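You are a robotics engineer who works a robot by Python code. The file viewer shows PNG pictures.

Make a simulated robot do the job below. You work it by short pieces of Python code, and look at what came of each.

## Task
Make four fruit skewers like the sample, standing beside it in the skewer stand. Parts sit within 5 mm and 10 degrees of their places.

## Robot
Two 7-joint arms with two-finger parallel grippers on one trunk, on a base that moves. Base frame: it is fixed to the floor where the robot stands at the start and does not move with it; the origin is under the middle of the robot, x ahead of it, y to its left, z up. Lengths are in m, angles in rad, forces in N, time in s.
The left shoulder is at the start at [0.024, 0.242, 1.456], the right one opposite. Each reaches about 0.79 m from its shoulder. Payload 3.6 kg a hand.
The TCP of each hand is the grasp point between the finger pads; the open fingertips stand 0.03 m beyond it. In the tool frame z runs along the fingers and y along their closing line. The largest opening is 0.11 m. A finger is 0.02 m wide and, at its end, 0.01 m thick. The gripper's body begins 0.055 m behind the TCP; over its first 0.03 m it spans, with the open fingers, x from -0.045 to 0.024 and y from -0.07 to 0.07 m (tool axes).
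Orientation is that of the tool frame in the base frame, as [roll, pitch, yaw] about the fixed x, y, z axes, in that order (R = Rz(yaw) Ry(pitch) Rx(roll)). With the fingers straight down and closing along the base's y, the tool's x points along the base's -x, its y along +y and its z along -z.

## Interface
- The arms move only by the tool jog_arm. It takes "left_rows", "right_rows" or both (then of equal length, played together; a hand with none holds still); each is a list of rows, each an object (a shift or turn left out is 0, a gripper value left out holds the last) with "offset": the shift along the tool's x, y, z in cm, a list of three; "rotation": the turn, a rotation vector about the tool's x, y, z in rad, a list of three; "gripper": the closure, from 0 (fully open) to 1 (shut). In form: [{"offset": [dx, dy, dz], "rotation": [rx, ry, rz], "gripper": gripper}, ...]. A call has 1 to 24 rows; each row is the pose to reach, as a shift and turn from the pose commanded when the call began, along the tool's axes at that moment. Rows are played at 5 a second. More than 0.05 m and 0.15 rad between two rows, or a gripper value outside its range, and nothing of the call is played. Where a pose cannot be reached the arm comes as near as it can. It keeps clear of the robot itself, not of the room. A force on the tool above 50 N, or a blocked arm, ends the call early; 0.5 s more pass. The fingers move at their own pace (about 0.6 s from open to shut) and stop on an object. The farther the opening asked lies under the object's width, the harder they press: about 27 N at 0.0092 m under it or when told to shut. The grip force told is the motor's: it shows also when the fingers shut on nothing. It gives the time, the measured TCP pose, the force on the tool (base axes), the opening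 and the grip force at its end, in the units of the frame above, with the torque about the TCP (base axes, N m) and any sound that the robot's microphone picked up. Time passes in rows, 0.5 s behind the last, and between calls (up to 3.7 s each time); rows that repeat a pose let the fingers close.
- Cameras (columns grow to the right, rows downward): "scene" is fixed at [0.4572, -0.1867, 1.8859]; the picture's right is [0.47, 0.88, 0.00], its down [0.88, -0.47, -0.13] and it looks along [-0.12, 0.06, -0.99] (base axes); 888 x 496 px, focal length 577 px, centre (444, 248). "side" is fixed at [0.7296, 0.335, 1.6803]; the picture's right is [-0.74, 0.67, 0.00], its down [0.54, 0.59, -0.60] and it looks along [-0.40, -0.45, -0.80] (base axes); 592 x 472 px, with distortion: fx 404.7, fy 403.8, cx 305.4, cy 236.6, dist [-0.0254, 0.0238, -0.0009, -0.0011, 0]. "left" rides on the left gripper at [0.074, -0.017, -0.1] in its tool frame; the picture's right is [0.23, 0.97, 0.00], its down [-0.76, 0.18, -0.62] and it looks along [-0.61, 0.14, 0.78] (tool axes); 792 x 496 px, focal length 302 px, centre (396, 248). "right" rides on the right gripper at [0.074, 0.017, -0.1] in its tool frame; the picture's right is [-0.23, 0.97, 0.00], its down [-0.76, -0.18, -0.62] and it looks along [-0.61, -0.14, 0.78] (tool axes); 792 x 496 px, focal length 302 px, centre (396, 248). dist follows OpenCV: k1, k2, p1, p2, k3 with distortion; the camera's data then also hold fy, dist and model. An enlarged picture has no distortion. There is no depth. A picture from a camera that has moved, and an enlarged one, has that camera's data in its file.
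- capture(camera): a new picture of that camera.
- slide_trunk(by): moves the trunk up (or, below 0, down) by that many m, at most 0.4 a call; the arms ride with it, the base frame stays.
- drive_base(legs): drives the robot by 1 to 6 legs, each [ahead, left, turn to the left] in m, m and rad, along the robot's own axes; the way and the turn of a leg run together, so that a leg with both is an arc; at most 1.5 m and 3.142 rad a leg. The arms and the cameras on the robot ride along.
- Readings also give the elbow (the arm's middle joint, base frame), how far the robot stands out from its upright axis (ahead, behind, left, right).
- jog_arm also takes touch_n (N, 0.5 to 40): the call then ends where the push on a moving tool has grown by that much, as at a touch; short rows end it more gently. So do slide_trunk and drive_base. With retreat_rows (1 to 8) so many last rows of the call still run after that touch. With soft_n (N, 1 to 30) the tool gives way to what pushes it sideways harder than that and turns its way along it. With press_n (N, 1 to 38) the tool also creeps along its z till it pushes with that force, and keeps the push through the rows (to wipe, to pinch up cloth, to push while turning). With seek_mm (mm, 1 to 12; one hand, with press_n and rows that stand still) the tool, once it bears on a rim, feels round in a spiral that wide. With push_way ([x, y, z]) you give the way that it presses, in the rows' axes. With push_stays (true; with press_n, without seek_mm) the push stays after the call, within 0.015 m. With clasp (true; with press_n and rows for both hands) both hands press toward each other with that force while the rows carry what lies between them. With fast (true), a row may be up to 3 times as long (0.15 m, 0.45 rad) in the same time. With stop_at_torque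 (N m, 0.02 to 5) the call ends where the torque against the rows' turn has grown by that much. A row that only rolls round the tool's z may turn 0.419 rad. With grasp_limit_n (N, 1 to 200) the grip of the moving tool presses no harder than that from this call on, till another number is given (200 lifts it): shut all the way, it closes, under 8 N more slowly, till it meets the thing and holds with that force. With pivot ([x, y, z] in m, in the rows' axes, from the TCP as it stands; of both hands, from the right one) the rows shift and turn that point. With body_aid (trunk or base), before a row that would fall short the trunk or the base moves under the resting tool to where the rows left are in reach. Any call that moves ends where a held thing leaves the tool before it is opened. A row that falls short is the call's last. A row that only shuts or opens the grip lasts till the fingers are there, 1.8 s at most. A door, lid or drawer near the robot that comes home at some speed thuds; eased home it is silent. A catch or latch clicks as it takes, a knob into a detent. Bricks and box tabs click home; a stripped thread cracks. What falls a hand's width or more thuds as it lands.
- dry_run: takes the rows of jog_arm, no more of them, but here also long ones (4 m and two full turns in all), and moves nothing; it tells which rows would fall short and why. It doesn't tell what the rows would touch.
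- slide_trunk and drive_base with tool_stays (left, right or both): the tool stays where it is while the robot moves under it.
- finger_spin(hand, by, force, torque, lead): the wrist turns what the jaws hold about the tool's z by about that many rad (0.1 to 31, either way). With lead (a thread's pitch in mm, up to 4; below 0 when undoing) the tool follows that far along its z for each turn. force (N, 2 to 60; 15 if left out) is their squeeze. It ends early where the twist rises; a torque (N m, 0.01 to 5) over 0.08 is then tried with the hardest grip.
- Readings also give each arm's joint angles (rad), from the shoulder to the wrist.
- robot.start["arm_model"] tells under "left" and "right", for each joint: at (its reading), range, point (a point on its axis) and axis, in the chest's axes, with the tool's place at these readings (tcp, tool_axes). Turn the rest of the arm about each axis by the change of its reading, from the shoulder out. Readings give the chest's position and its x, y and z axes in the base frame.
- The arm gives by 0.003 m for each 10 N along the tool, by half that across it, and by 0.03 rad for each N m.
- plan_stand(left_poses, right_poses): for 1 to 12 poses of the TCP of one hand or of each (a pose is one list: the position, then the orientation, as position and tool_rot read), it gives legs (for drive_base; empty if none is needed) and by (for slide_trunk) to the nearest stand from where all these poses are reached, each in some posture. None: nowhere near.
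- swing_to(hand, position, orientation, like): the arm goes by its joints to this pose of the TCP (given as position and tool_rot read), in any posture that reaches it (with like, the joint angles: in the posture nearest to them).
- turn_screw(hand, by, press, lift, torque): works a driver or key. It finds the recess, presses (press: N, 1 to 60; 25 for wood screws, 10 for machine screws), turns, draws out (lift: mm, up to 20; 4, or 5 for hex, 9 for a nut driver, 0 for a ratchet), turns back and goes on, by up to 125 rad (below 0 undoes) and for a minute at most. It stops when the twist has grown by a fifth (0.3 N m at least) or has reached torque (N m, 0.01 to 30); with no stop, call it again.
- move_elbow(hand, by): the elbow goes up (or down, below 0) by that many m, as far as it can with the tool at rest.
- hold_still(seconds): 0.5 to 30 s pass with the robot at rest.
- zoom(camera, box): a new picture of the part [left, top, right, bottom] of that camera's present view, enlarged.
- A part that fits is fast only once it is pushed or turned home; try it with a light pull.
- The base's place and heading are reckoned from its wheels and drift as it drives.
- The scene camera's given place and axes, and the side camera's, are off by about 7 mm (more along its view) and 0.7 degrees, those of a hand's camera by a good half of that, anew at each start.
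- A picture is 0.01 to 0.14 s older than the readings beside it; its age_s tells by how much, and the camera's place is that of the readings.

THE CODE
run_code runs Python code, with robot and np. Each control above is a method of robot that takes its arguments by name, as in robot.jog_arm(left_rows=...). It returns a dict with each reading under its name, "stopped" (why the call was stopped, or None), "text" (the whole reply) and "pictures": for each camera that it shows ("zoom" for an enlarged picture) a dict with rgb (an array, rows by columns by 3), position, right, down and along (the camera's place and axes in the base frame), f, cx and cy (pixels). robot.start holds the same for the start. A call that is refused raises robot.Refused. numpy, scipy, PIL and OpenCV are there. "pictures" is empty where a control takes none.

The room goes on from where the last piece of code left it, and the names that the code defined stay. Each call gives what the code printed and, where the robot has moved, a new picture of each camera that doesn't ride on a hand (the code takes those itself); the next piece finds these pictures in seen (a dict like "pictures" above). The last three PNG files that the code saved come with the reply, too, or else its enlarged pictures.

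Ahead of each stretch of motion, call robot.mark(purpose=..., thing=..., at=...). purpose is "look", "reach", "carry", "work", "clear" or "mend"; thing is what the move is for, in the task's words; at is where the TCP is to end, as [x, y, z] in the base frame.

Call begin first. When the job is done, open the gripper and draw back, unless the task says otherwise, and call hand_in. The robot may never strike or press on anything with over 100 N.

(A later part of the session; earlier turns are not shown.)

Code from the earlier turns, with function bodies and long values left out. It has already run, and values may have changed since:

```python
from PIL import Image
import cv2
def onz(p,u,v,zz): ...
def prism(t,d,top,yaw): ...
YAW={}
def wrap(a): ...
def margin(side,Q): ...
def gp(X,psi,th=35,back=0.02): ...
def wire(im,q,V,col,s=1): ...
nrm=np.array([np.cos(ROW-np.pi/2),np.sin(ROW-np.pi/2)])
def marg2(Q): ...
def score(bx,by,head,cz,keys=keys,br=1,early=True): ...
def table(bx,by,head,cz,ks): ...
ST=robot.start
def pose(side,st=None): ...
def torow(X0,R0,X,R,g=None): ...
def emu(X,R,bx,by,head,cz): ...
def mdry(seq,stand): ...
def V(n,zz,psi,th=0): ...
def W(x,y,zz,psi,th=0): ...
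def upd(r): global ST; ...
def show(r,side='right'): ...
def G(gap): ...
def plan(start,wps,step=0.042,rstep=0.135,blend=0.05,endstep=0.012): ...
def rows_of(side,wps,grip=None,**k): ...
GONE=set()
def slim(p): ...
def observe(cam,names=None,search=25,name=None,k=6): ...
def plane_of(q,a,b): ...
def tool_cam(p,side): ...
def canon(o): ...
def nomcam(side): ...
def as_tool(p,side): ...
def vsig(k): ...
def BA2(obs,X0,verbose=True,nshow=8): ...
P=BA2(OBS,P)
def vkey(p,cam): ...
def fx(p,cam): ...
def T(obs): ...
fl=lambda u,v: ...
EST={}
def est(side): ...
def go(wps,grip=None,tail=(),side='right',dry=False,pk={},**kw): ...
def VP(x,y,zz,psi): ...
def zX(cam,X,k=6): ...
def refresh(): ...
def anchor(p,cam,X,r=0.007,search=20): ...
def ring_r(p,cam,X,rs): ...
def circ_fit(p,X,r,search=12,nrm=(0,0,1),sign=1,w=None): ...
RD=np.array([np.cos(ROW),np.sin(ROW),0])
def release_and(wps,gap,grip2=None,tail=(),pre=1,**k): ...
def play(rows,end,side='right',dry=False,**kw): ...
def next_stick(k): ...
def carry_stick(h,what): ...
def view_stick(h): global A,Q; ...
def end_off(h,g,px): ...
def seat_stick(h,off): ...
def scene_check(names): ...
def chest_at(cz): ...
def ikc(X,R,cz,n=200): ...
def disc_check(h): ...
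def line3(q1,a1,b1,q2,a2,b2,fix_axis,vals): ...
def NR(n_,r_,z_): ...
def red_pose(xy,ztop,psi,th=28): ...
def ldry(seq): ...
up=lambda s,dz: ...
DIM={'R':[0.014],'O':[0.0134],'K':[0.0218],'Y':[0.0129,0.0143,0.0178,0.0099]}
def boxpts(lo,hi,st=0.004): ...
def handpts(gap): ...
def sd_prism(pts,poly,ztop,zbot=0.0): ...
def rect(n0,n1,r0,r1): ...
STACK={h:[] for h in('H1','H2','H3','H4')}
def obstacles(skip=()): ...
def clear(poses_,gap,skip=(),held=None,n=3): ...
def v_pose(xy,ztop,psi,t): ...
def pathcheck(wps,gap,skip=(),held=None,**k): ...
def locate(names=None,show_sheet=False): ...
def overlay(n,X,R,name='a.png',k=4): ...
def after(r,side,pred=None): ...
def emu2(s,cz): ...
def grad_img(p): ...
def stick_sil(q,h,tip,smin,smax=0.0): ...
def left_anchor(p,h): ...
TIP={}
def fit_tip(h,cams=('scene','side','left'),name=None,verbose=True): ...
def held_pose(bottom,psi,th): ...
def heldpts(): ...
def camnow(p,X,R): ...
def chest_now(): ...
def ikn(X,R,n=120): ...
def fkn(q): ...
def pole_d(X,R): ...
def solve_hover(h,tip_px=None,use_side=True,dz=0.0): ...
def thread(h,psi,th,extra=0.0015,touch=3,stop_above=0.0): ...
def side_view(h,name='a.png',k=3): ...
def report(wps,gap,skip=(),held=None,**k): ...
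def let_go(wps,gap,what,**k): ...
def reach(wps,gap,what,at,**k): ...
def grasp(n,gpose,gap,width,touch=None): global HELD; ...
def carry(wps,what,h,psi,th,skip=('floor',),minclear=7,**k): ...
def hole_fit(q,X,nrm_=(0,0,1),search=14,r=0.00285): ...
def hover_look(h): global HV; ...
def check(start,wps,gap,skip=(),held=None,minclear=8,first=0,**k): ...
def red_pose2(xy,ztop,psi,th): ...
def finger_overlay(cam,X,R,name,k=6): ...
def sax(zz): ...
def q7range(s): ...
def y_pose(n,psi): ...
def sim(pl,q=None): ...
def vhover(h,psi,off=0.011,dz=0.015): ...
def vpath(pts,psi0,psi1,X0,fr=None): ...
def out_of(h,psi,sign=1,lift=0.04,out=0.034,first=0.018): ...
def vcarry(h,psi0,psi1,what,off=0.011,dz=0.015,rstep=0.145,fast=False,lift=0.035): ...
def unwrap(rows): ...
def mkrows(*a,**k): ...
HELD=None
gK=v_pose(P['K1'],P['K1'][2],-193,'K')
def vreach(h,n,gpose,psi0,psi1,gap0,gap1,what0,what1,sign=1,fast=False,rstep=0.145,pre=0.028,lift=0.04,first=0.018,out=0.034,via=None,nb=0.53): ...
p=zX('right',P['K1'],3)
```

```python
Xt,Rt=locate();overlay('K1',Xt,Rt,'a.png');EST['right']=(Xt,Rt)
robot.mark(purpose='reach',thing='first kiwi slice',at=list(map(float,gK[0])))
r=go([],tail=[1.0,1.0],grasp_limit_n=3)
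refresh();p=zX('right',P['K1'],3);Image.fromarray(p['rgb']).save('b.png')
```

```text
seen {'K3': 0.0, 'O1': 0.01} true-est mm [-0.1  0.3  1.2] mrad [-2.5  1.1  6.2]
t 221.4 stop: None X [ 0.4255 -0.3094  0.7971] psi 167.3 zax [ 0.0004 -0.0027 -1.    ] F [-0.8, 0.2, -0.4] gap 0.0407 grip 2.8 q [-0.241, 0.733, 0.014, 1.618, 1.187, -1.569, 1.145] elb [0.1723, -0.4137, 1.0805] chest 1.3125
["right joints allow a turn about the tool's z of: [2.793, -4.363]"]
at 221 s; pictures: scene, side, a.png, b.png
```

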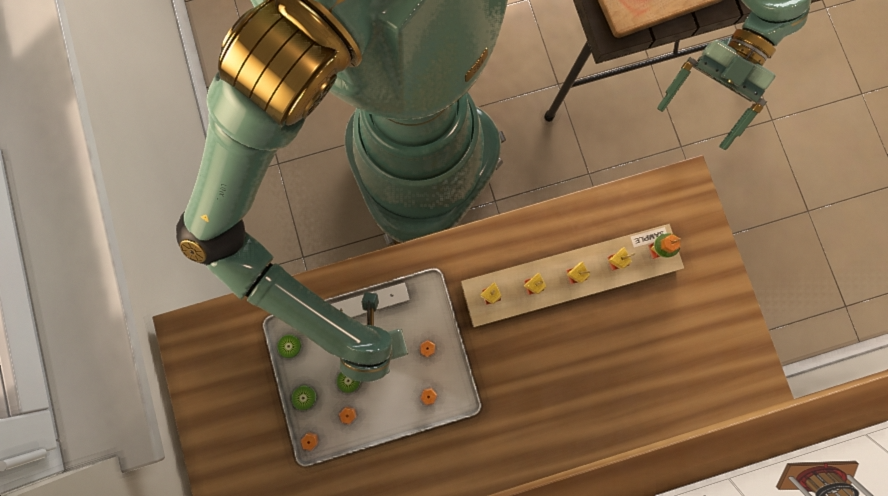

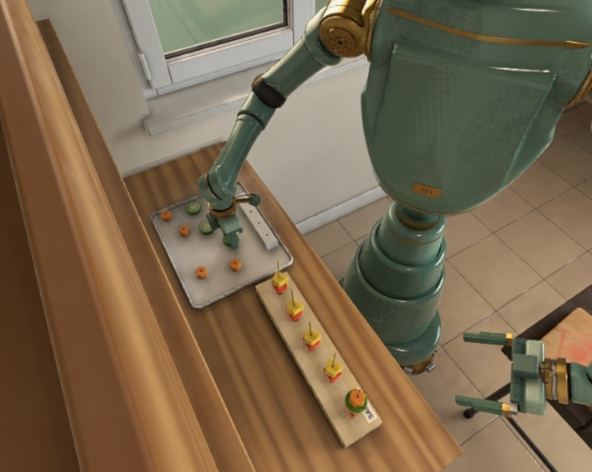

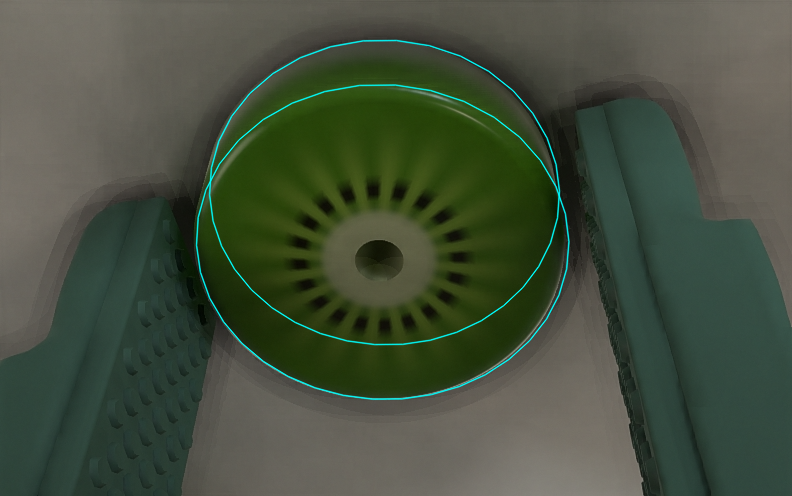

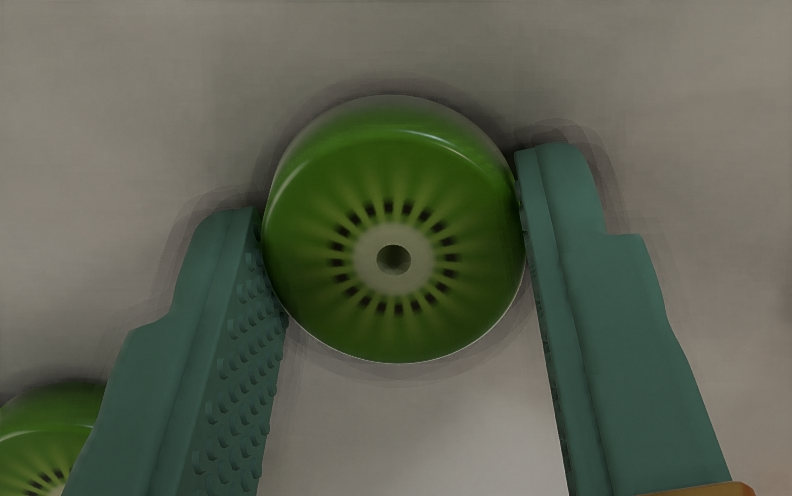

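```python
def set_held(n):
    global HELD
    X,R=est('right');top=R.T@(P[n]-X);top[1]=0.0
    HELD=dict(t=n[0],top=top,ax=R.T@[0,0,1.],dir=R.T@[np.cos(YAW[n]),np.sin(YAW[n]),0]);GONE.add(n)
def grasp(n,gpose,gap,width,limit):
    EST['right']=(Xt,Rt);print('clear',clear([gpose],gap,[n]))
    r=go([(gpose[0]+[0,0,0.014],gpose[1]),gpose],grip=G(gap),tail=[1.0,1.0],pk=dict(step=0.016,blend=0.005,endstep=0.008),grasp_limit_n=limit)
    assert not r['stopped'] and abs(ST['right_finger_gap']-width)<0.002,'grasp is off'
    set_held(n)
set_held('K1')
r=vcarry('H4',-193,-193,'kiwi slice onto the skewer',off=0.023,dz=0.014)
```

```text
sim end q [ 1.    0.02 -0.74  1.    1.36 -2.18  2.02] min margin 0.41 at 10 [ 0.75  0.42 -0.69  1.61  1.7  -2.45  2.29] max err 0.0
sim end q [ 0.93 -0.03 -0.83  0.8   1.16 -1.82  1.81] min margin 0.37 at 0 [ 0.93 -0.03 -0.83  0.8   1.16 -1.82  1.81] max err 0.0
rows 15 clear [('stickH4', 14.0, 13), ('stickH1', 14.7, 6), ('stickH2', 15.1, 8)] pole 0.38
t 224.9 stop: None X [0.5184 0.1533 0.9819] psi 166.79 zax [ 0.005  -0.0049 -1.    ] F [0.3, 1.0, -0.2] gap 0.0392 grip 1.7 q [1.0, 0.031, -0.745, 1.012, 1.367, -2.182, 2.033] elb [0.3571, -0.0835, 1.1437] chest 1.3125
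at 225 s; pictures: scene, side
```

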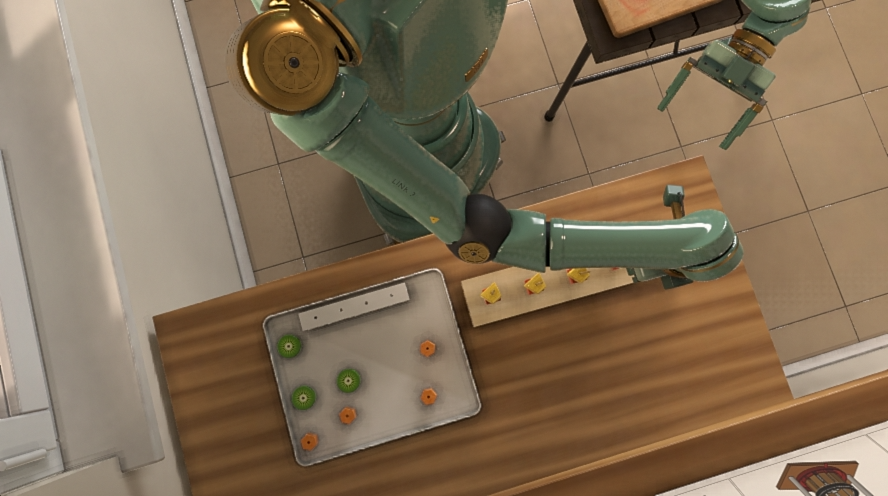

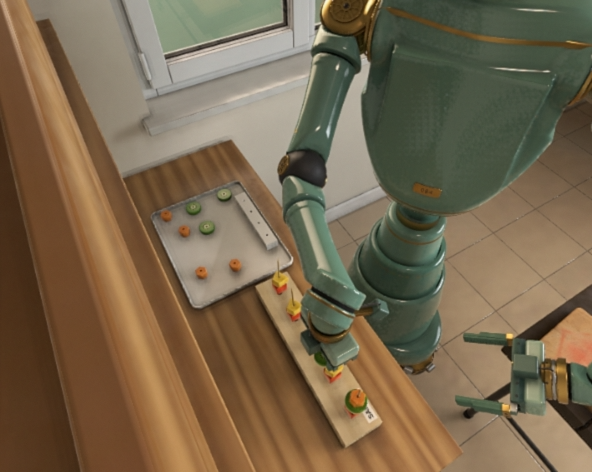

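```python
hover_look('H4')
```

```text
hole in hand moved mm [ 0.77 -0.23  0.  ] score 0.72
side hole off px [-9.2  8.6] 0.37 -> mm at that height [ 4.  0. -0.]
at 225 s; pictures: s.png
```

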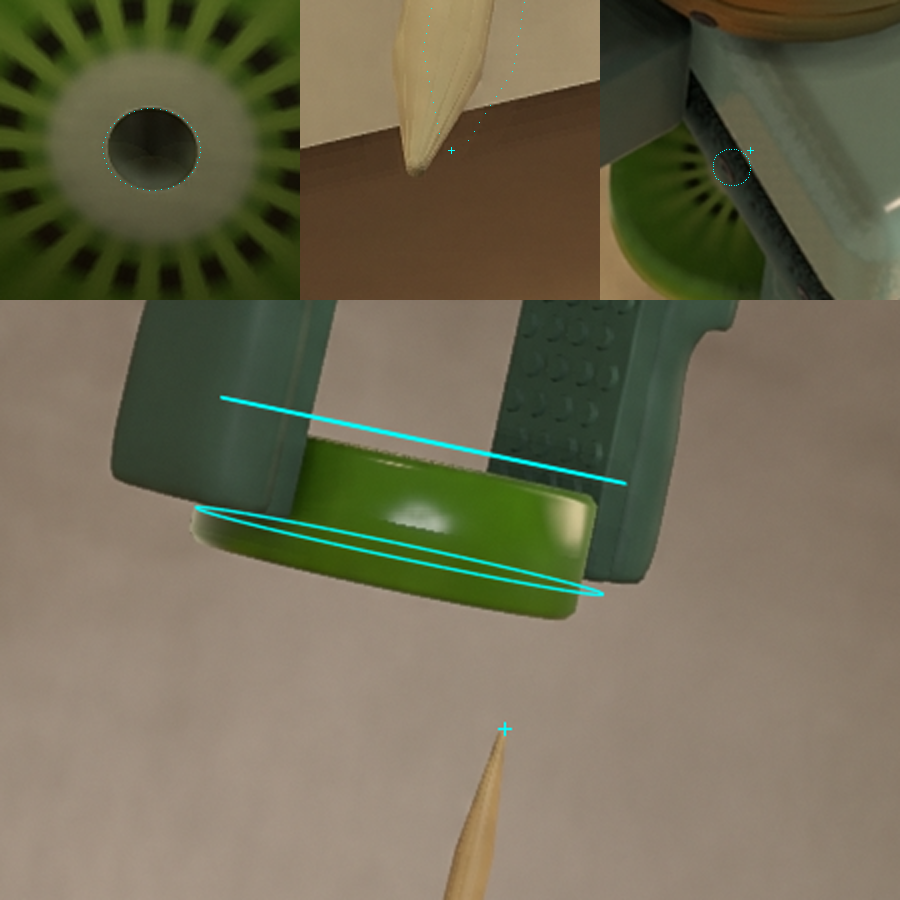

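```python
r=solve_hover('H4',(416,167),use_side=False,dz=-0.003)
print(r)
print(STACK, HELD, TIP)
```

```text
right says [-0.   1.6  0. ]
hand correction mm [ 0.93  0.93 -3.  ]
None
{'H1': ['R', 'Y'], 'H2': ['R', 'Y'], 'H3': ['R', 'Y'], 'H4': ['R', 'Y'], 'H5': ['R', 'Y', 'K', 'O']} {'t': 'K', 'top': array([ 0.0006, -0.0002,  0.0217]), 'ax': array([ 0.0005, -0.0027, -1.    ]), 'dir': array([-0.9753,  0.2211, -0.0011])} {'H1': array([ 0.4396, -0.0707,  0.935 ]), 'H2': array([0.4602, 0.0004, 0.935 ]), 'H3': array([0.4859, 0.0794, 0.935 ]), 'H4': array([0.4947, 0.161 , 0.935 ])}
at 225 s; pictures: none, as the robot has not moved
```

```python
r=thread('H4',-193,0,extra=0.0,touch=2,stop_above=0.0005)
print(r['stopped'], ST['right_finger_gap'])
side_view('H4',k=4)
```

```text
t 230.1 stop: None X [0.4966 0.1615 0.8973] psi 166.79 zax [ 0.0055 -0.0029 -1.    ] F [-1.0, -0.3, 0.5] gap 0.0392 grip 2.2 q [0.918, -0.016, -0.822, 0.85, 1.162, -1.855, 1.852] elb [0.3336, -0.078, 1.1235] chest 1.3125
bottom above seat by reading mm 2.8 rows 17
None 0.0392
at 230 s; pictures: scene, side, a.png
```

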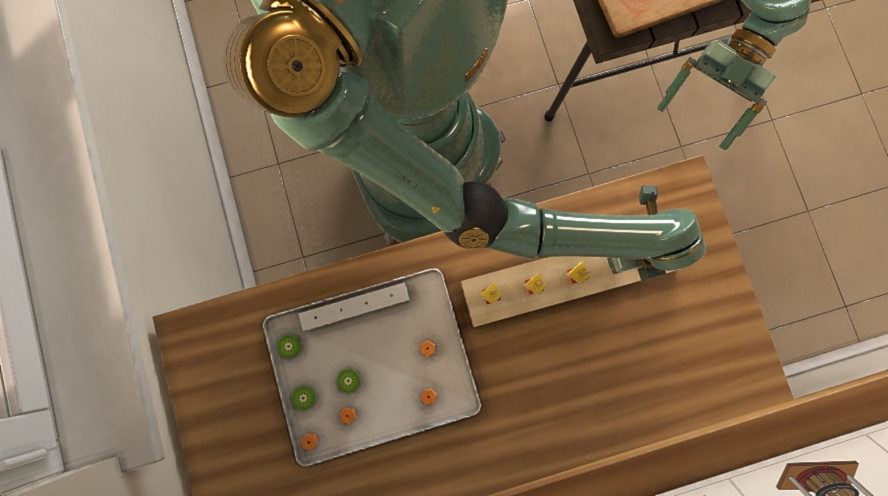

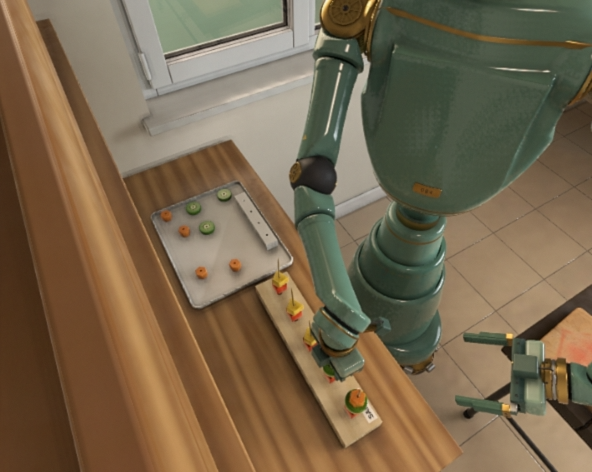

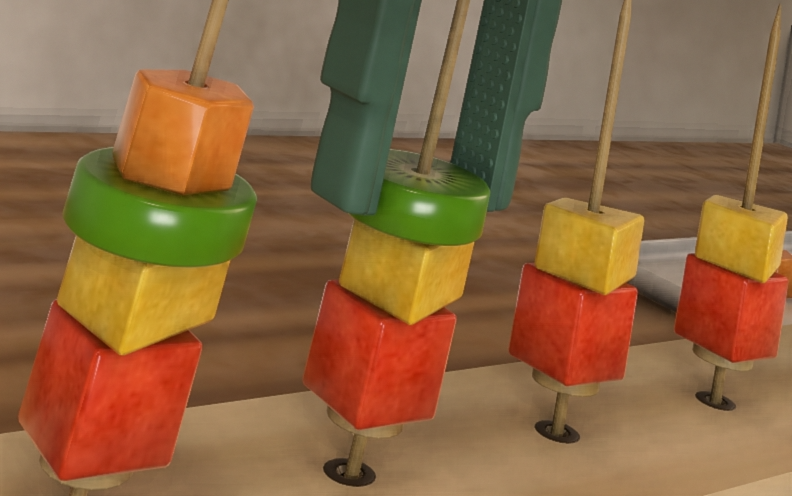

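```python
STACK['H4'].append('K');HELD=None
print({k:np.round(v,4) for k,v in P.items() if k not in GONE}); print(GONE, YAW)
for n in ['K2','K3','K4','O1','O2','O3','O4']:
    print(n,'n',round(P[n][:2]@nrm,3),'r',round(P[n]@RD,3))
for h in ['H1','H2','H3','H4','H5']:
    print(h,'n',round(P[h][:2]@nrm,3),'r',round(P[h]@RD,3))
```

```text
{'H1': array([ 0.4426, -0.0755,  0.7945]), 'H2': array([0.4611, 0.0043, 0.7944]), 'H3': array([0.4796, 0.0841, 0.7944]), 'H4': array([0.4981, 0.1639, 0.7944]), 'K2': array([ 0.451 , -0.3889,  0.7755]), 'K3': array([ 0.4386, -0.4778,  0.7754]), 'K4': array([ 0.339 , -0.4592,  0.7755]), 'O1': array([ 0.4696, -0.2278,  0.7845]), 'O2': array([ 0.5494, -0.2683,  0.7845]), 'O3': array([ 0.5071, -0.418 ,  0.7845]), 'O4': array([ 0.5152, -0.5024,  0.7845]), 'H5': array([0.5166, 0.2437, 0.7944])}
{'R2', 'Y2', 'Y3', 'R3', 'Y1', 'K1', 'R1', 'R4', 'Y4'} {'R1': np.float64(1.5533430342749532), 'R2': np.float64(1.3840460968315034), 'R3': np.float64(1.1135200627723822), 'R4': np.float64(0.0645771823237902), 'Y1': np.float64(2.0996310901491784), 'Y2': np.float64(0.9180431865490174), 'Y3': np.float64(5.703735995517469), 'Y4': np.float64(5.944591432292687), 'K1': np.float64(0.0022238209942764585), 'K2': np.float64(0.0658222872844156), 'K3': np.float64(0.024052768959140908), 'K4': np.float64(0.020973284933205816), 'O1': np.float64(1.0157816246606999), 'O2': np.float64(0.7103490055616922), 'O3': np.float64(0.32986722862692824), 'O4': np.float64(0.33335788713091696)}
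K2 n 0.526 r -0.279
K3 n 0.534 r -0.368
K4 n 0.433 r -0.372
O1 n 0.508 r -0.118
O2 n 0.595 r -0.139
O3 n 0.587 r -0.295
O4 n 0.614 r -0.375
H1 n 0.448 r 0.025
H2 n 0.449 r 0.107
H3 n 0.449 r 0.189
H4 n 0.449 r 0.27
H5 n 0.449 r 0.352
at 230 s; pictures: none, as the robot has not moved
```

```python
n='K2';gpose=v_pose(P[n],P[n][2],-193,'K')
print(clear([gpose],0.054,[n]))
vreach('H4',n,gpose,-193,-193,0.054,0.054,'kiwi slice','kiwi slice',sign=-1)
refresh();Xt,Rt=locate();overlay(n,Xt,Rt,'b.png');side_view('H4',k=3)
```

```text
[('floor', 3.5, 0), ('K3', 31.1, 0), ('O3', 36.1, 0)]
rows 3 clear [('fruitH5', 18.7, 0), ('stickH4', 19.9, 0), ('fruitH3', 27.4, 0)] pole 0.722
16 [('K2', 19.2, 15), ('floor', 31.5, 15), ('O3', 34.3, 14)] pole 0.372
sim end q [-0.29  1.09 -0.12  1.48  1.45 -1.26  0.99] min margin 0.38 at 0 [ 0.95 -0.02 -0.8   0.84  1.19 -1.89  1.85] max err 0.0002
sim end q [-0.21  1.01 -0.17  1.38  1.4  -1.24  0.92] min margin 0.94 at 0 [-0.21  1.01 -0.17  1.38  1.4  -1.24  0.92] max err 0.0
t 231.6 stop: None X [0.5297 0.1528 0.9393] psi 166.79 zax [ 0.0062  0.0002 -1.    ] F [-0.5, 0.2, 0.4] gap 0.054 grip 0.1 q [1.004, -0.003, -0.766, 0.815, 1.223, -1.944, 1.831] elb [0.3498, -0.0717, 1.1443] chest 1.3125
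t 235.2 stop: None X [ 0.4492 -0.3927  0.8252] psi 166.79 zax [ 0.0064  0.0012 -1.    ] F [0.7, -0.3, -0.8] gap 0.054 grip 0.0 q [-0.323, 1.08, -0.082, 1.494, 1.447, -1.267, 0.988] elb [0.2092, -0.464, 1.164] chest 1.3127
["right joints allow a turn about the tool's z of: [2.094, -4.014]"]
seen {'K2': 0.12, 'K3': 0.01, 'K4': 0.03, 'O1': 0.02, 'O2': 0.01, 'O3': 0.03} true-est mm [-0.9 -0.7  0.4] mrad [-0.4 -2.  -0.9]
at 235 s; pictures: scene, side, b.png, a.png
```

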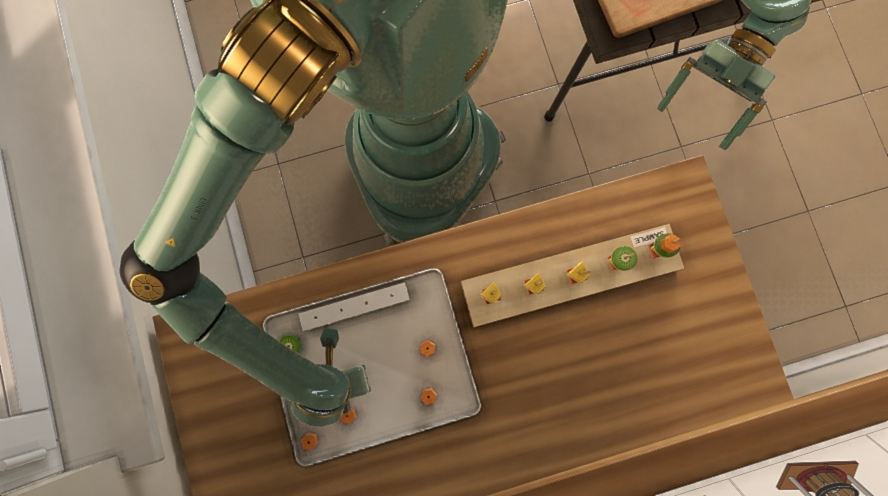

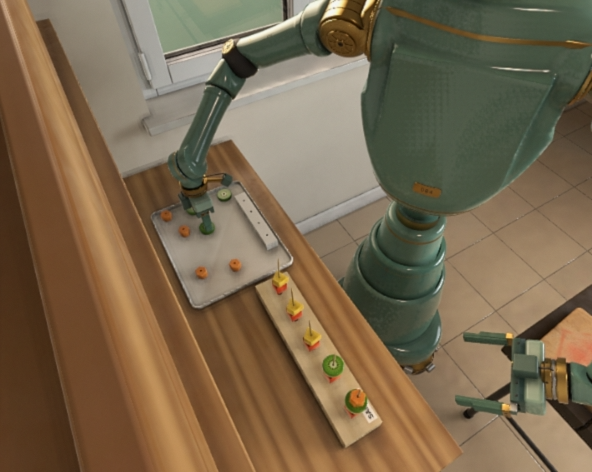

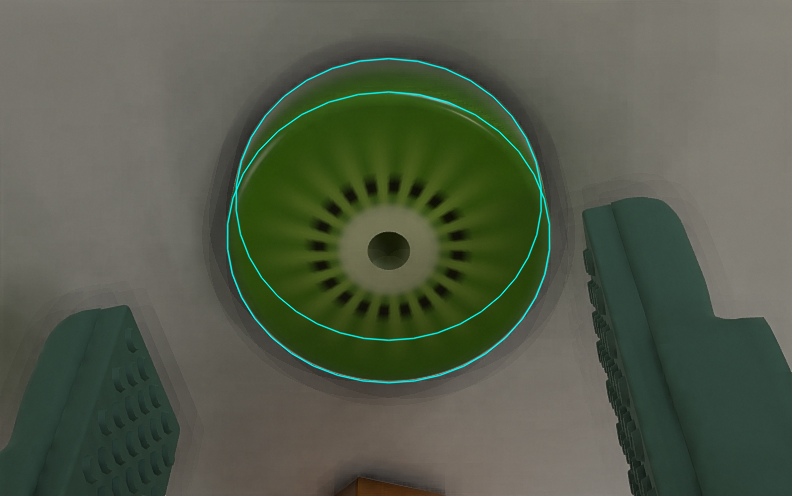

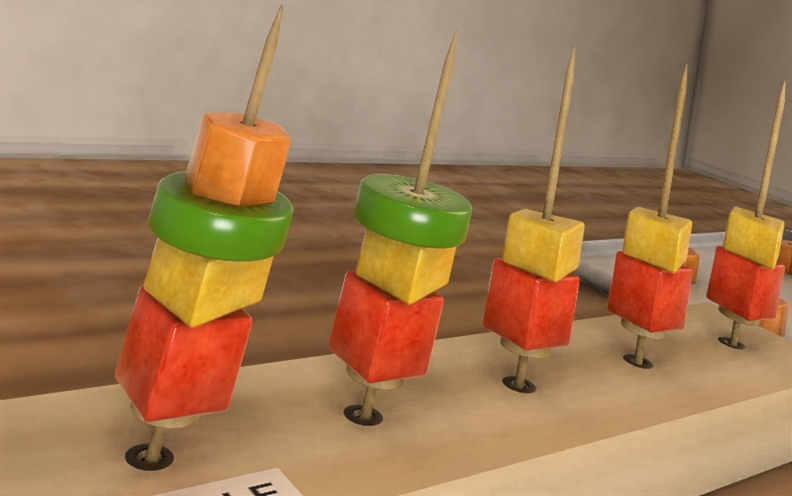

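```python
tp,ims=fit_tip('H3',name='t.png')
grasp('K2',gpose,0.054,0.0402,3)
vcarry('H3',-193,-193,'kiwi slice',off=0.023,dz=0.016)
```

```text
H3 tip-socket mm [ 6.1 -5.8] [0.99 0.97 0.61]
clear [('floor', 3.5, 0), ('K3', 31.1, 0), ('O3', 36.1, 0)]
t 238.5 stop: None X [ 0.4511 -0.3915  0.7985] psi 167.25 zax [-0.0048  0.0015 -1.    ] F [0.1, -0.2, -0.5] gap 0.0386 grip 8.2 q [-0.22, 1.004, -0.148, 1.386, 1.407, -1.264, 0.92] elb [0.2128, -0.4475, 1.1393] chest 1.3127
["right joints allow a turn about the tool's z of: [2.094, -3.84]"]
sim end q [ 0.9   0.33 -0.82  1.39  1.62 -2.28  2.19] min margin 0.56 at 12 [ 0.84  0.47 -0.8   1.56  1.7  -2.31  2.22] max err 0.0
sim end q [ 0.76  0.26 -0.86  1.28  1.32 -1.99  2.  ] min margin 0.66 at 0 [ 0.76  0.26 -0.86  1.28  1.32 -1.99  2.  ] max err 0.0
rows 15 clear [('stickH3', 16.2, 13), ('stickH2', 20.2, 10), ('stickH1', 20.9, 8)] pole 0.365
t 242.1 stop: None X [0.5084 0.0717 0.9872] psi 167.3 zax [-0.0011 -0.0004 -1.    ] F [-0.5, -0.5, -0.3] gap 0.0384 grip 2.5 q [0.916, 0.333, -0.833, 1.401, 1.642, -2.286, 2.203] elb [0.3723, -0.1771, 1.1289] chest 1.3125
at 242 s; pictures: scene, side, t.png
```

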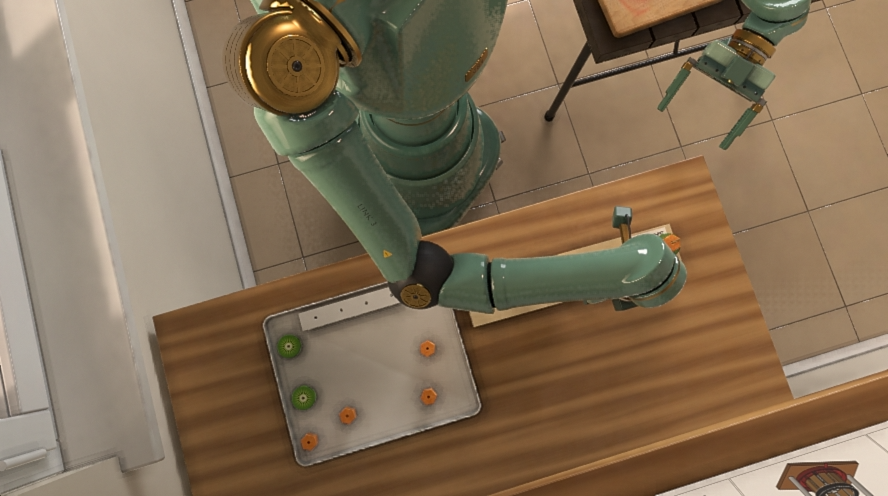

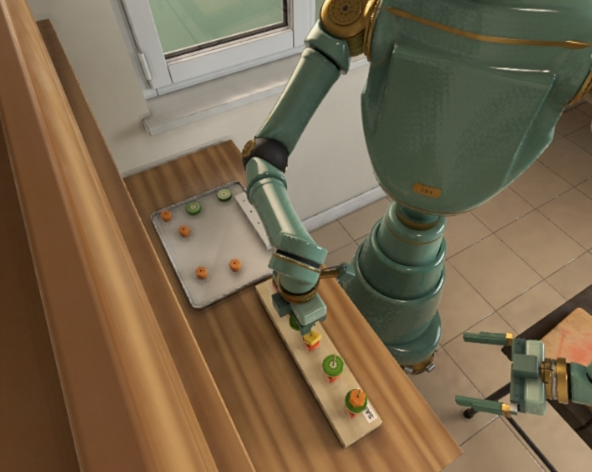

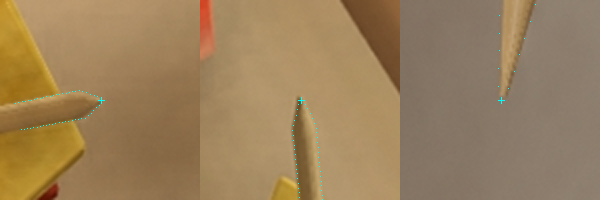

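```python
hover_look('H3')
```

```text
hole in hand moved mm [ 2.06 -0.36 -0.  ] score 0.68
side hole off px [-9.2 11.7] 0.13 -> mm at that height [4.9 1.  0. ]
at 242 s; pictures: s.png
```

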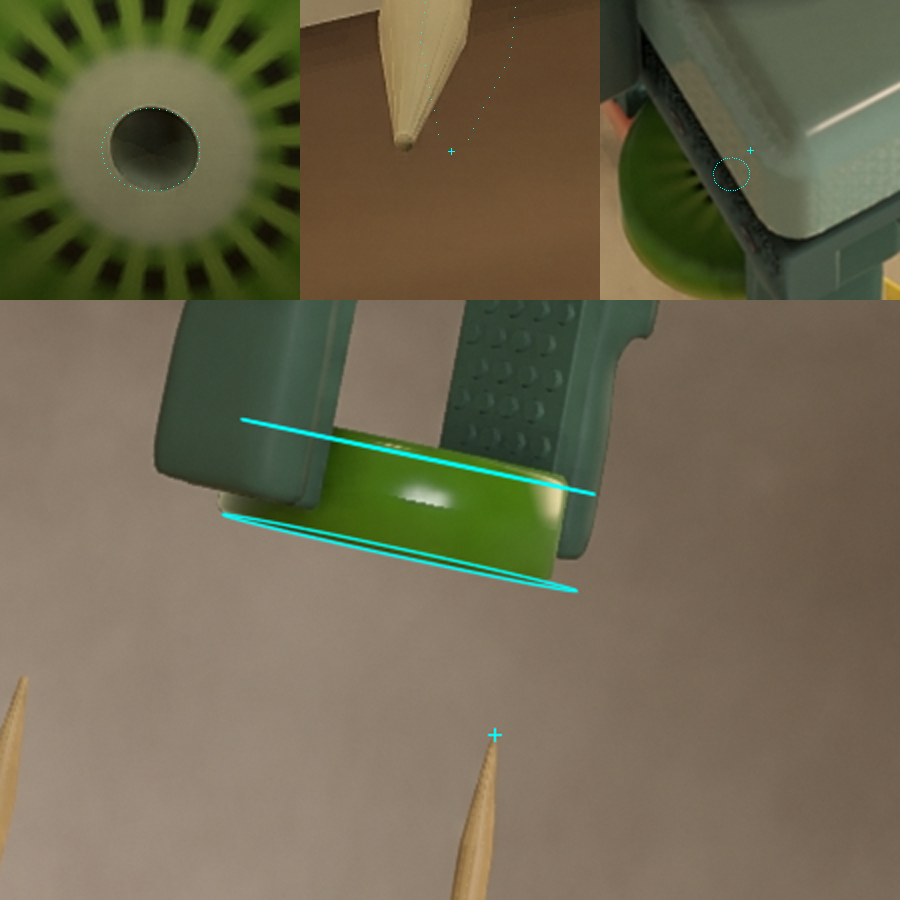

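```python
E0=EST['right'];top0=HELD['top'].copy()
solve_hover('H3',(404,146),use_side=False,dz=0.0005)
ql=HV['ql'];print(ql['right'],ql['along'])
```

```text
right says [1.  1.6 0. ]
hand correction mm [0.88 1.73 0.5 ]
[ 0.8068  0.5542 -0.2048] [ 0.5879 -0.7872  0.186 ]
at 242 s; pictures: none, as the robot has not moved
```

```python
r=thread('H3',-193,0,extra=0.0,touch=2,stop_above=0.0005)
print(r['stopped'], ST['right_finger_gap'])
side_view('H3',k=4)
```

```text
t 247.7 stop: stopped in row 17 (right hand): the force on the tool changed by as much as was asked; the commanded pose now lies on the row's line, as far along as the tool got X [0.4812 0.0807 0.8946] psi 167.19 zax [-0.0006  0.0018 -1.    ] F [0.0, 0.0, 1.0] gap 0.0381 grip 2.0 q [0.775, 0.274, -0.88, 1.293, 1.347, -1.988, 2.009] elb [0.3392, -0.1718, 1.0929] chest 1.3125
bottom above seat by reading mm 1.3 rows 17
stopped in row 17 (right hand): the force on the tool changed by as much as was asked; the commanded pose now lies on the row's line, as far along as the tool got 0.0381
at 248 s; pictures: scene, side, a.png
```

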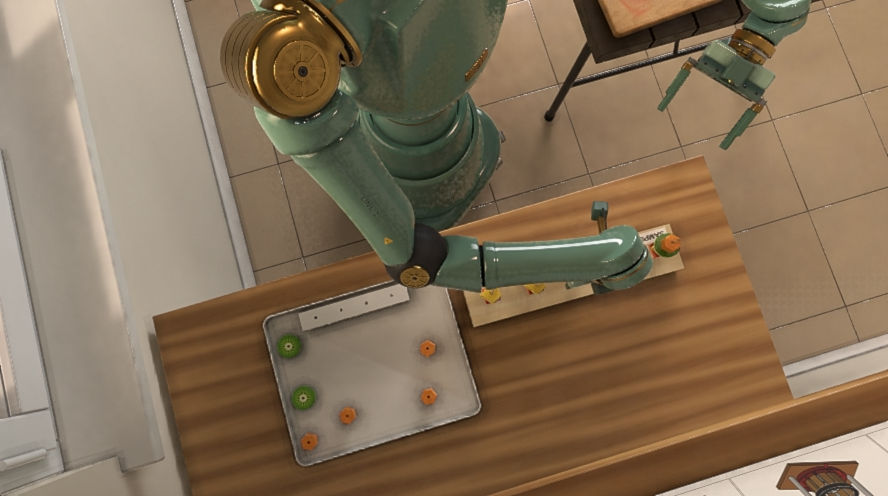

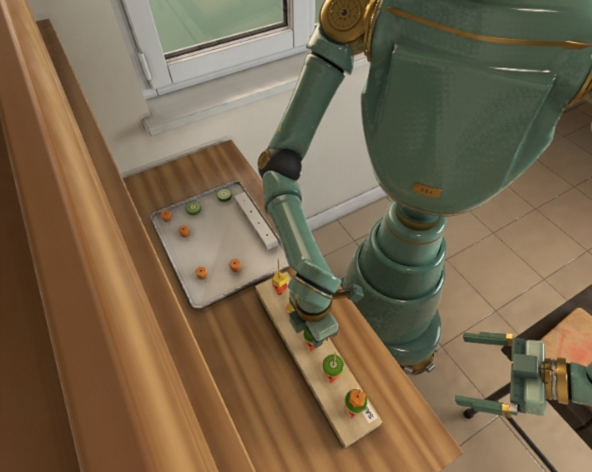

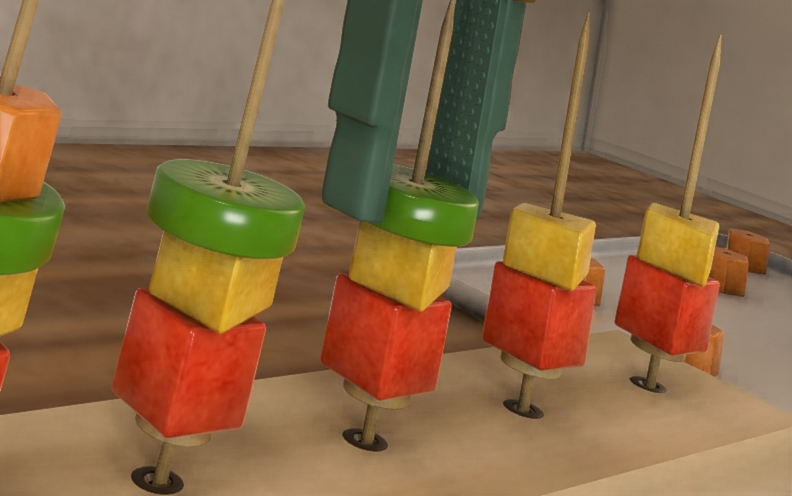

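```python
STACK['H3'].append('K');HELD=None
for n in ('K3','K4'):
    for psi in (-165,-150,-140,-135,-130,-120,-110,-103):
        g=v_pose(P[n],P[n][2],psi,'K');print(n,psi,[c for c in clear([g],0.054,[n,'floor'])],'pole',round(pole_d(*g),3),round(pole_d(g[0]+[0,0,0.035],g[1]),3))
```

```text
K3 -165 [('rimR', -0.5, 0), ('O4', 42.8, 0), ('O3', 57.7, 0)] pole 0.378 0.348
K3 -150 [('rimR', 2.9, 0), ('O4', 33.4, 0), ('K4', 51.3, 0)] pole 0.378 0.348
K3 -140 [('rimR', 6.5, 0), ('O4', 27.2, 0), ('K4', 46.4, 0)] pole 0.378 0.348
K3 -135 [('rimR', 8.6, 0), ('O4', 24.5, 0), ('K4', 44.2, 0)] pole 0.378 0.348
K3 -130 [('rimR', 11.0, 0), ('O4', 21.9, 0), ('K4', 42.6, 0)] pole 0.378 0.348
K3 -120 [('rimR', 16.2, 0), ('O4', 22.7, 0), ('K4', 40.7, 0)] pole 0.378 0.348
K3 -110 [('rimR', 22.1, 0), ('O4', 22.7, 0), ('K4', 40.9, 0)] pole 0.378 0.348
K3 -103 [('O4', 22.5, 0), ('rimR', 26.5, 0), ('K4', 41.7, 0)] pole 0.378 0.348
K4 -165 [('rimR', -3.6, 0), ('holder', 1.7, 0), ('rimN', 36.7, 0)] pole 0.339 0.305
K4 -150 [('rimR', -1.0, 0), ('holder', 1.6, 0), ('rimN', 30.4, 0)] pole 0.339 0.305
K4 -140 [('rimR', 2.5, 0), ('holder', 3.0, 0), ('rimN', 27.4, 0)] pole 0.339 0.305
K4 -135 [('rimR', 4.7, 0), ('holder', 5.2, 0), ('rimN', 26.3, 0)] pole 0.339 0.305
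K4 -130 [('rimR', 7.0, 0), ('holder', 7.8, 0), ('rimN', 25.5, 0)] pole 0.339 0.305
K4 -120 [('rimR', 12.3, 0), ('holder', 13.7, 0), ('rimN', 24.7, 0)] pole 0.339 0.305
K4 -110 [('rimR', 18.1, 0), ('holder', 20.4, 0), ('rimN', 25.1, 0)] pole 0.339 0.305
K4 -103 [('rimR', 22.5, 0), ('holder', 25.3, 0), ('rimN', 26.0, 0)] pole 0.339 0.305
at 248 s; pictures: none, as the robot has not moved
```

```python
n='K3';gpose=v_pose(P[n],P[n][2],-132,'K')
vreach('H3',n,gpose,-193,-132,0.054,0.054,'kiwi slice','kiwi slice',sign=-1)
refresh();Xt,Rt=locate();overlay(n,Xt,Rt,'b.png');side_view('H3',k=3)
```

```text
rows 3 clear [('stickH3', 20.0, 0), ('fruitH4', 20.7, 0), ('fruitH2', 27.3, 0)] pole 0.646
16 [('K3', 19.2, 15), ('rimR', 23.4, 15), ('O4', 26.3, 15)] pole 0.353
sim end q [-0.35  1.32 -0.35  1.29  1.77 -0.89 -0.44] min margin 0.68 at 0 [ 0.8   0.28 -0.87  1.31  1.39 -2.03  2.03] max err 0.0002
sim end q [-0.24  1.21 -0.38  1.18  1.71 -0.94 -0.49] min margin 0.91 at 0 [-0.24  1.21 -0.38  1.18  1.71 -0.94 -0.49] max err 0.0
t 249.1 stop: None X [0.5141 0.0735 0.9338] psi 167.3 zax [-0.0035 -0.0019 -1.    ] F [-0.2, -1.0, 0.8] gap 0.0541 grip 0.0 q [0.862, 0.291, -0.838, 1.262, 1.447, -2.082, 2.002] elb [0.3601, -0.1705, 1.111] chest 1.3125
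t 252.7 stop: None X [ 0.4371 -0.4823  0.824 ] psi -132.01 zax [ 0.      0.0054 -1.    ] F [0.9, 0.2, 0.0] gap 0.0541 grip 0.1 q [-0.375, 1.347, -0.363, 1.295, 1.803, -0.866, -0.463] elb [0.2388, -0.4792, 1.2287] chest 1.3109
["right joints allow a turn about the tool's z of: [3.491, -2.443]"]
seen {'K3': 0.0, 'K4': 0.0} true-est mm [-0.7 -1.   0.2] mrad [1.2 0.8 0.2]
at 253 s; pictures: scene, side, b.png, a.png
```

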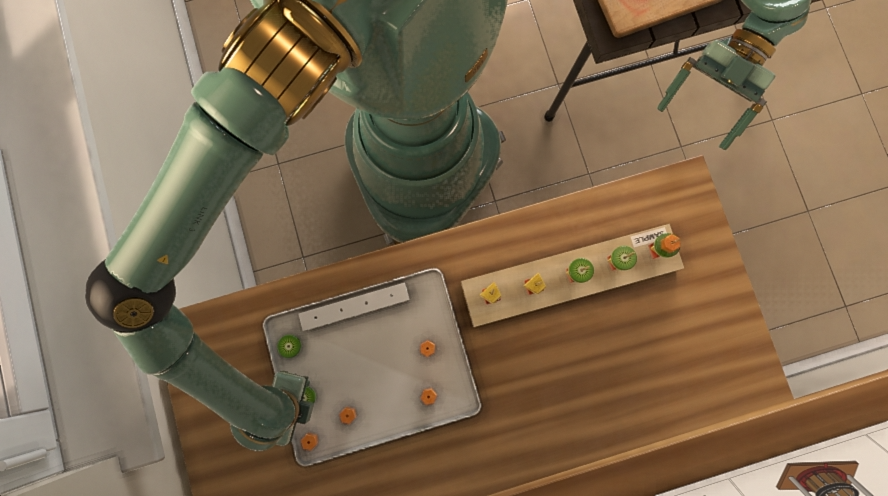

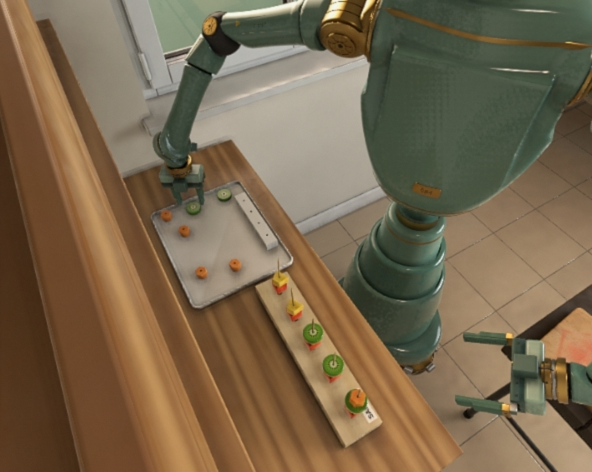

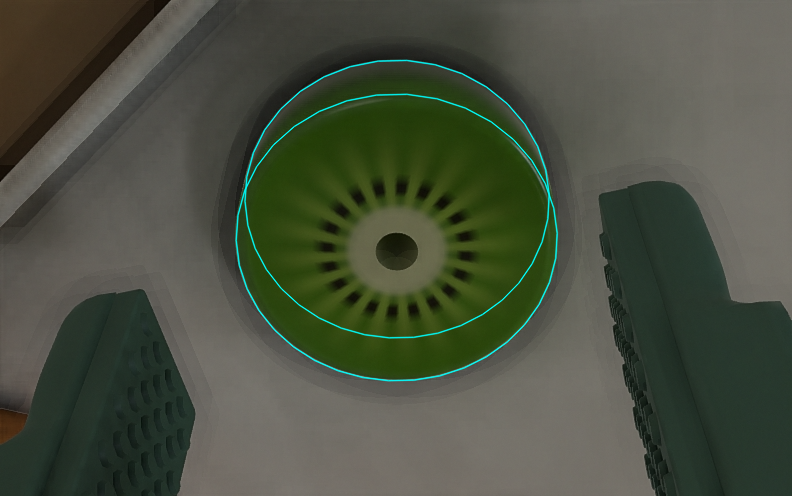

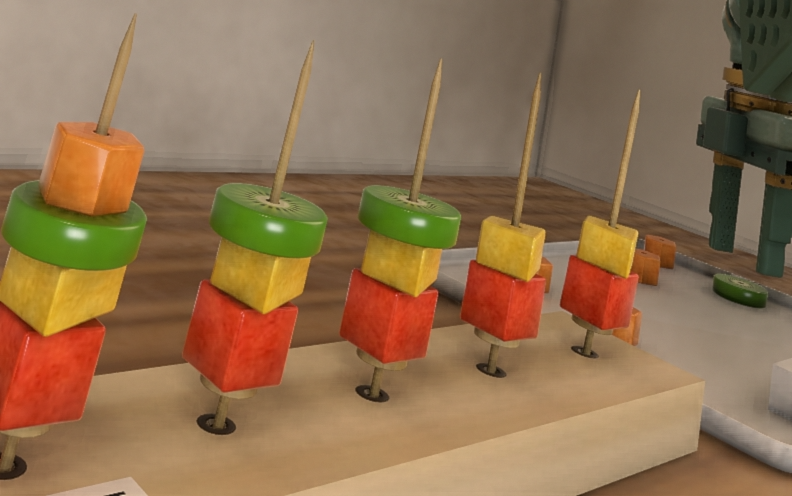

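```python
def grasp(n,gpose,gap,width,limit,shut=None):
    EST['right']=(Xt,Rt);print('clear',clear([gpose],gap,[n]))
    g=1.0 if shut is None else G(shut)
    r=go([(gpose[0]+[0,0,0.014],gpose[1]),gpose],grip=G(gap),tail=[g,g],pk=dict(step=0.016,blend=0.005,endstep=0.008),grasp_limit_n=limit)
    assert not r['stopped'] and abs(ST['right_finger_gap']-width)<0.0022 and ST['right_grip_force']>1.2,'grasp is off'
    set_held(n)
print([k for k in ST if k.startswith('right')])
tp,ims=fit_tip('H2',name='t.png')
```

```text
['right_position', 'right_tool_rot', 'right_ft_force', 'right_torque', 'right_finger_gap', 'right_grip_force', 'right_joint angles', 'right_elbow', 'right_mean force', "right joints allow a turn about the tool's z of"]
H2 tip-socket mm [ 1.7 -6.3] [1.03 1.15 0.61]
at 253 s; pictures: t.png
```

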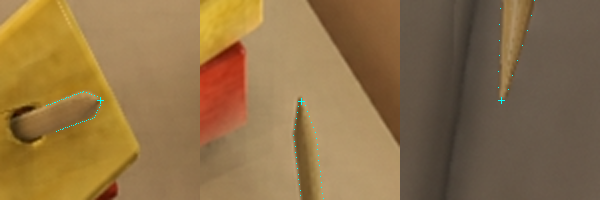

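```python
grasp('K3',gpose,0.054,0.0402,3,shut=0.0385)
vcarry('H2',-132,-193,'kiwi slice',off=0.023,dz=0.016)
```

```text
clear [('floor', 3.4, 0), ('rimR', 10.0, 0), ('O4', 22.9, 0)]
t 255.9 stop: None X [ 0.439  -0.4774  0.7967] psi -132.12 zax [ 0.0021 -0.0046 -1.    ] F [0.7, 0.4, -0.3] gap 0.0388 grip 16.7 q [-0.255, 1.23, -0.398, 1.203, 1.712, -0.918, -0.469] elb [0.2333, -0.4721, 1.1922] chest 1.3109
["right joints allow a turn about the tool's z of: [3.491, -2.443]"]
sim end q [ 0.83  0.62 -0.88  1.71  1.75 -2.23  2.26] min margin 0.55 at 9 [ 0.42  1.06 -0.58  1.97  1.71 -1.96  1.57] max err 0.0002
sim end q [ 0.65  0.52 -0.87  1.6   1.43 -2.    2.07] min margin 0.86 at 0 [ 0.65  0.52 -0.87  1.6   1.43 -2.    2.07] max err 0.0
rows 15 clear [('stickH2', 16.0, 13), ('stickH1', 19.9, 10), ('O3', 45.4, 1)] pole 0.332
t 256.7 stop: stopped in row 2 (right hand): the held thing left the tool; the commanded pose is now the measured one X [ 0.4408 -0.4796  0.8066] psi -131.66 zax [ 0.0037 -0.0073 -1.    ] F [-0.8, -0.8, -0.9] gap 0.0444 grip 0.0 q [-0.293, 1.269, -0.384, 1.246, 1.719, -0.904, -0.445] elb [0.2357, -0.4774, 1.2001] chest 1.3107
at 257 s; pictures: scene, side
```

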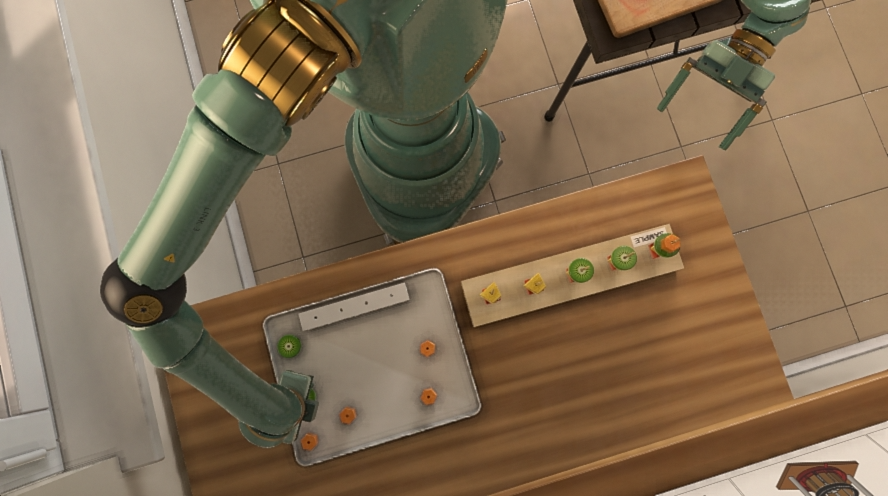

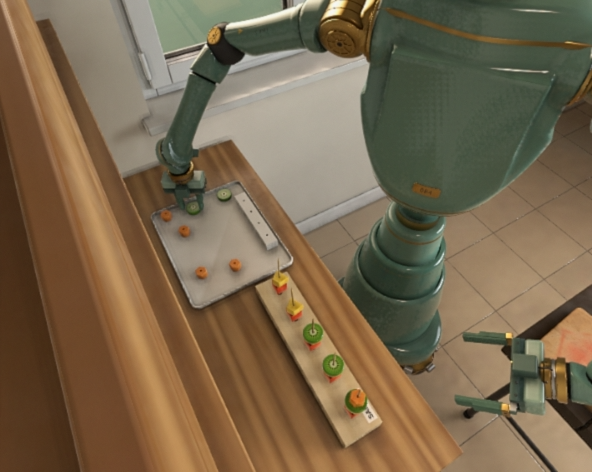

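```python
GONE.discard('K3');HELD=None
refresh();X,R=est('right');print(X,pose('right')[0],ST['right_finger_gap'])
p=zX('right',P['K3'],3);im=p['rgb'].copy();wire(im,camnow(p,X,R),prism('K',DIM['K'],P['K3'],0),(0,255,255));Image.fromarray(im).save('b.png')
p=zX('left',P['K3'],6);Image.fromarray(p['rgb'][::-1,::-1]).save('a.png')
p=zX('side',P['K3'],6);Image.fromarray(p['rgb']).save('c.png')
```

```text
[ 0.4408 -0.4796  0.8066] [ 0.4408 -0.4796  0.8066] 0.0444
at 257 s; pictures: b.png, a.png, c.png
```

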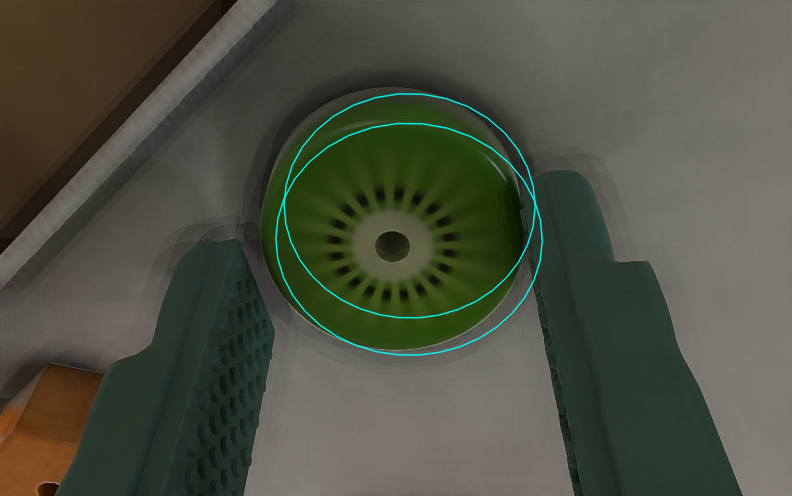

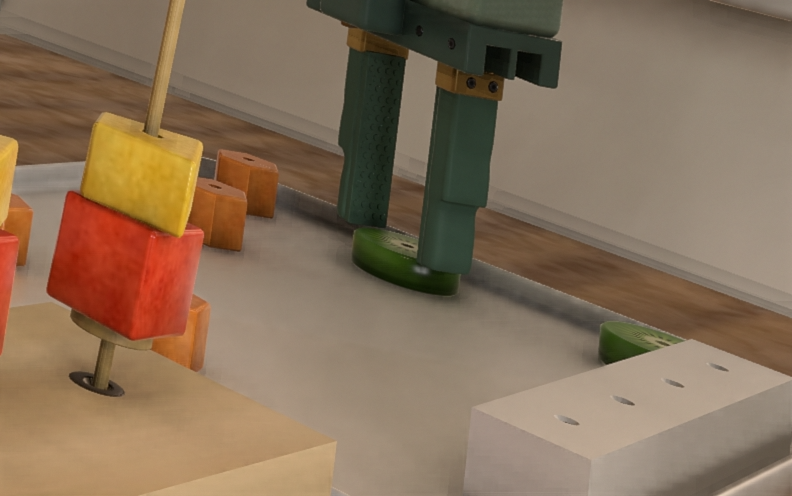

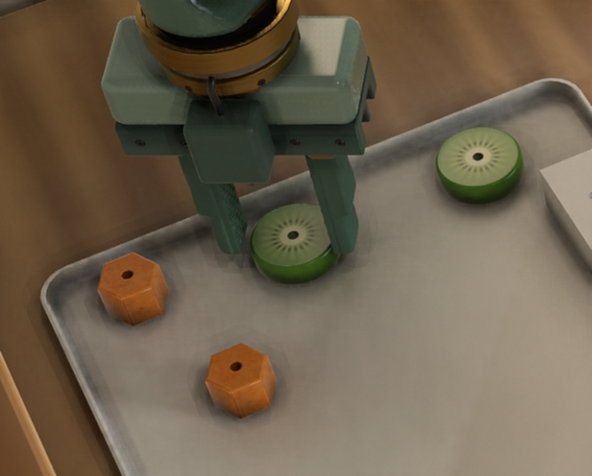

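```python
X,R=pose('right');Xt,Rt=X+np.array([-0.0005,-0.0005,0.0002]),R
p=zX('right',P['K3'],3);q=camnow(p,Xt,Rt);c,s,E=hole_fit(q,P['K3'],search=30);k3=onz(q,*c,P['K3'][2]);print('hand',((k3-P['K3'])*1000).round(1),s)
ps=zX('side',P['K3'],6);qs=fx(ps,'side');c2,s2,E2=circ_fit(qs,P['K3'],0.0029,9);print('side',((onz(qs,*c2,P['K3'][2])-P['K3'])*1000).round(1),s2)
ps4=zX('side',P['K4'],6);qs4=fx(ps4,'side');c4,s4,E4=circ_fit(qs4,P['K4'],0.0029,9);print('side K4',((onz(qs4,*c4,P['K4'][2])-P['K4'])*1000).round(1),s4)
im=p['rgb'].copy();wire(im,q,prism('K',DIM['K'],k3,0),(0,255,255));Image.fromarray(im).save('b.png')
try:
    Xa,Ra=locate(['K4','O4','O3']);print((Xa-Xt)*1000)
except Exception as e:print(e)
```

```text
hand [ 0.4 -3.2  0. ] 1.0204991414376536
side [ 0.4 -0.1  0. ] 0.7688710577987368
side K4 [ 0.3 -0.1  0. ] 0.8193713815915867
seen {'K4': 0.0} true-est mm [-0.9  2.8 -0.7] mrad [ 0.6  0.  -5.4]
[-0.3528  3.2503 -0.8742]
at 257 s; pictures: b.png
```

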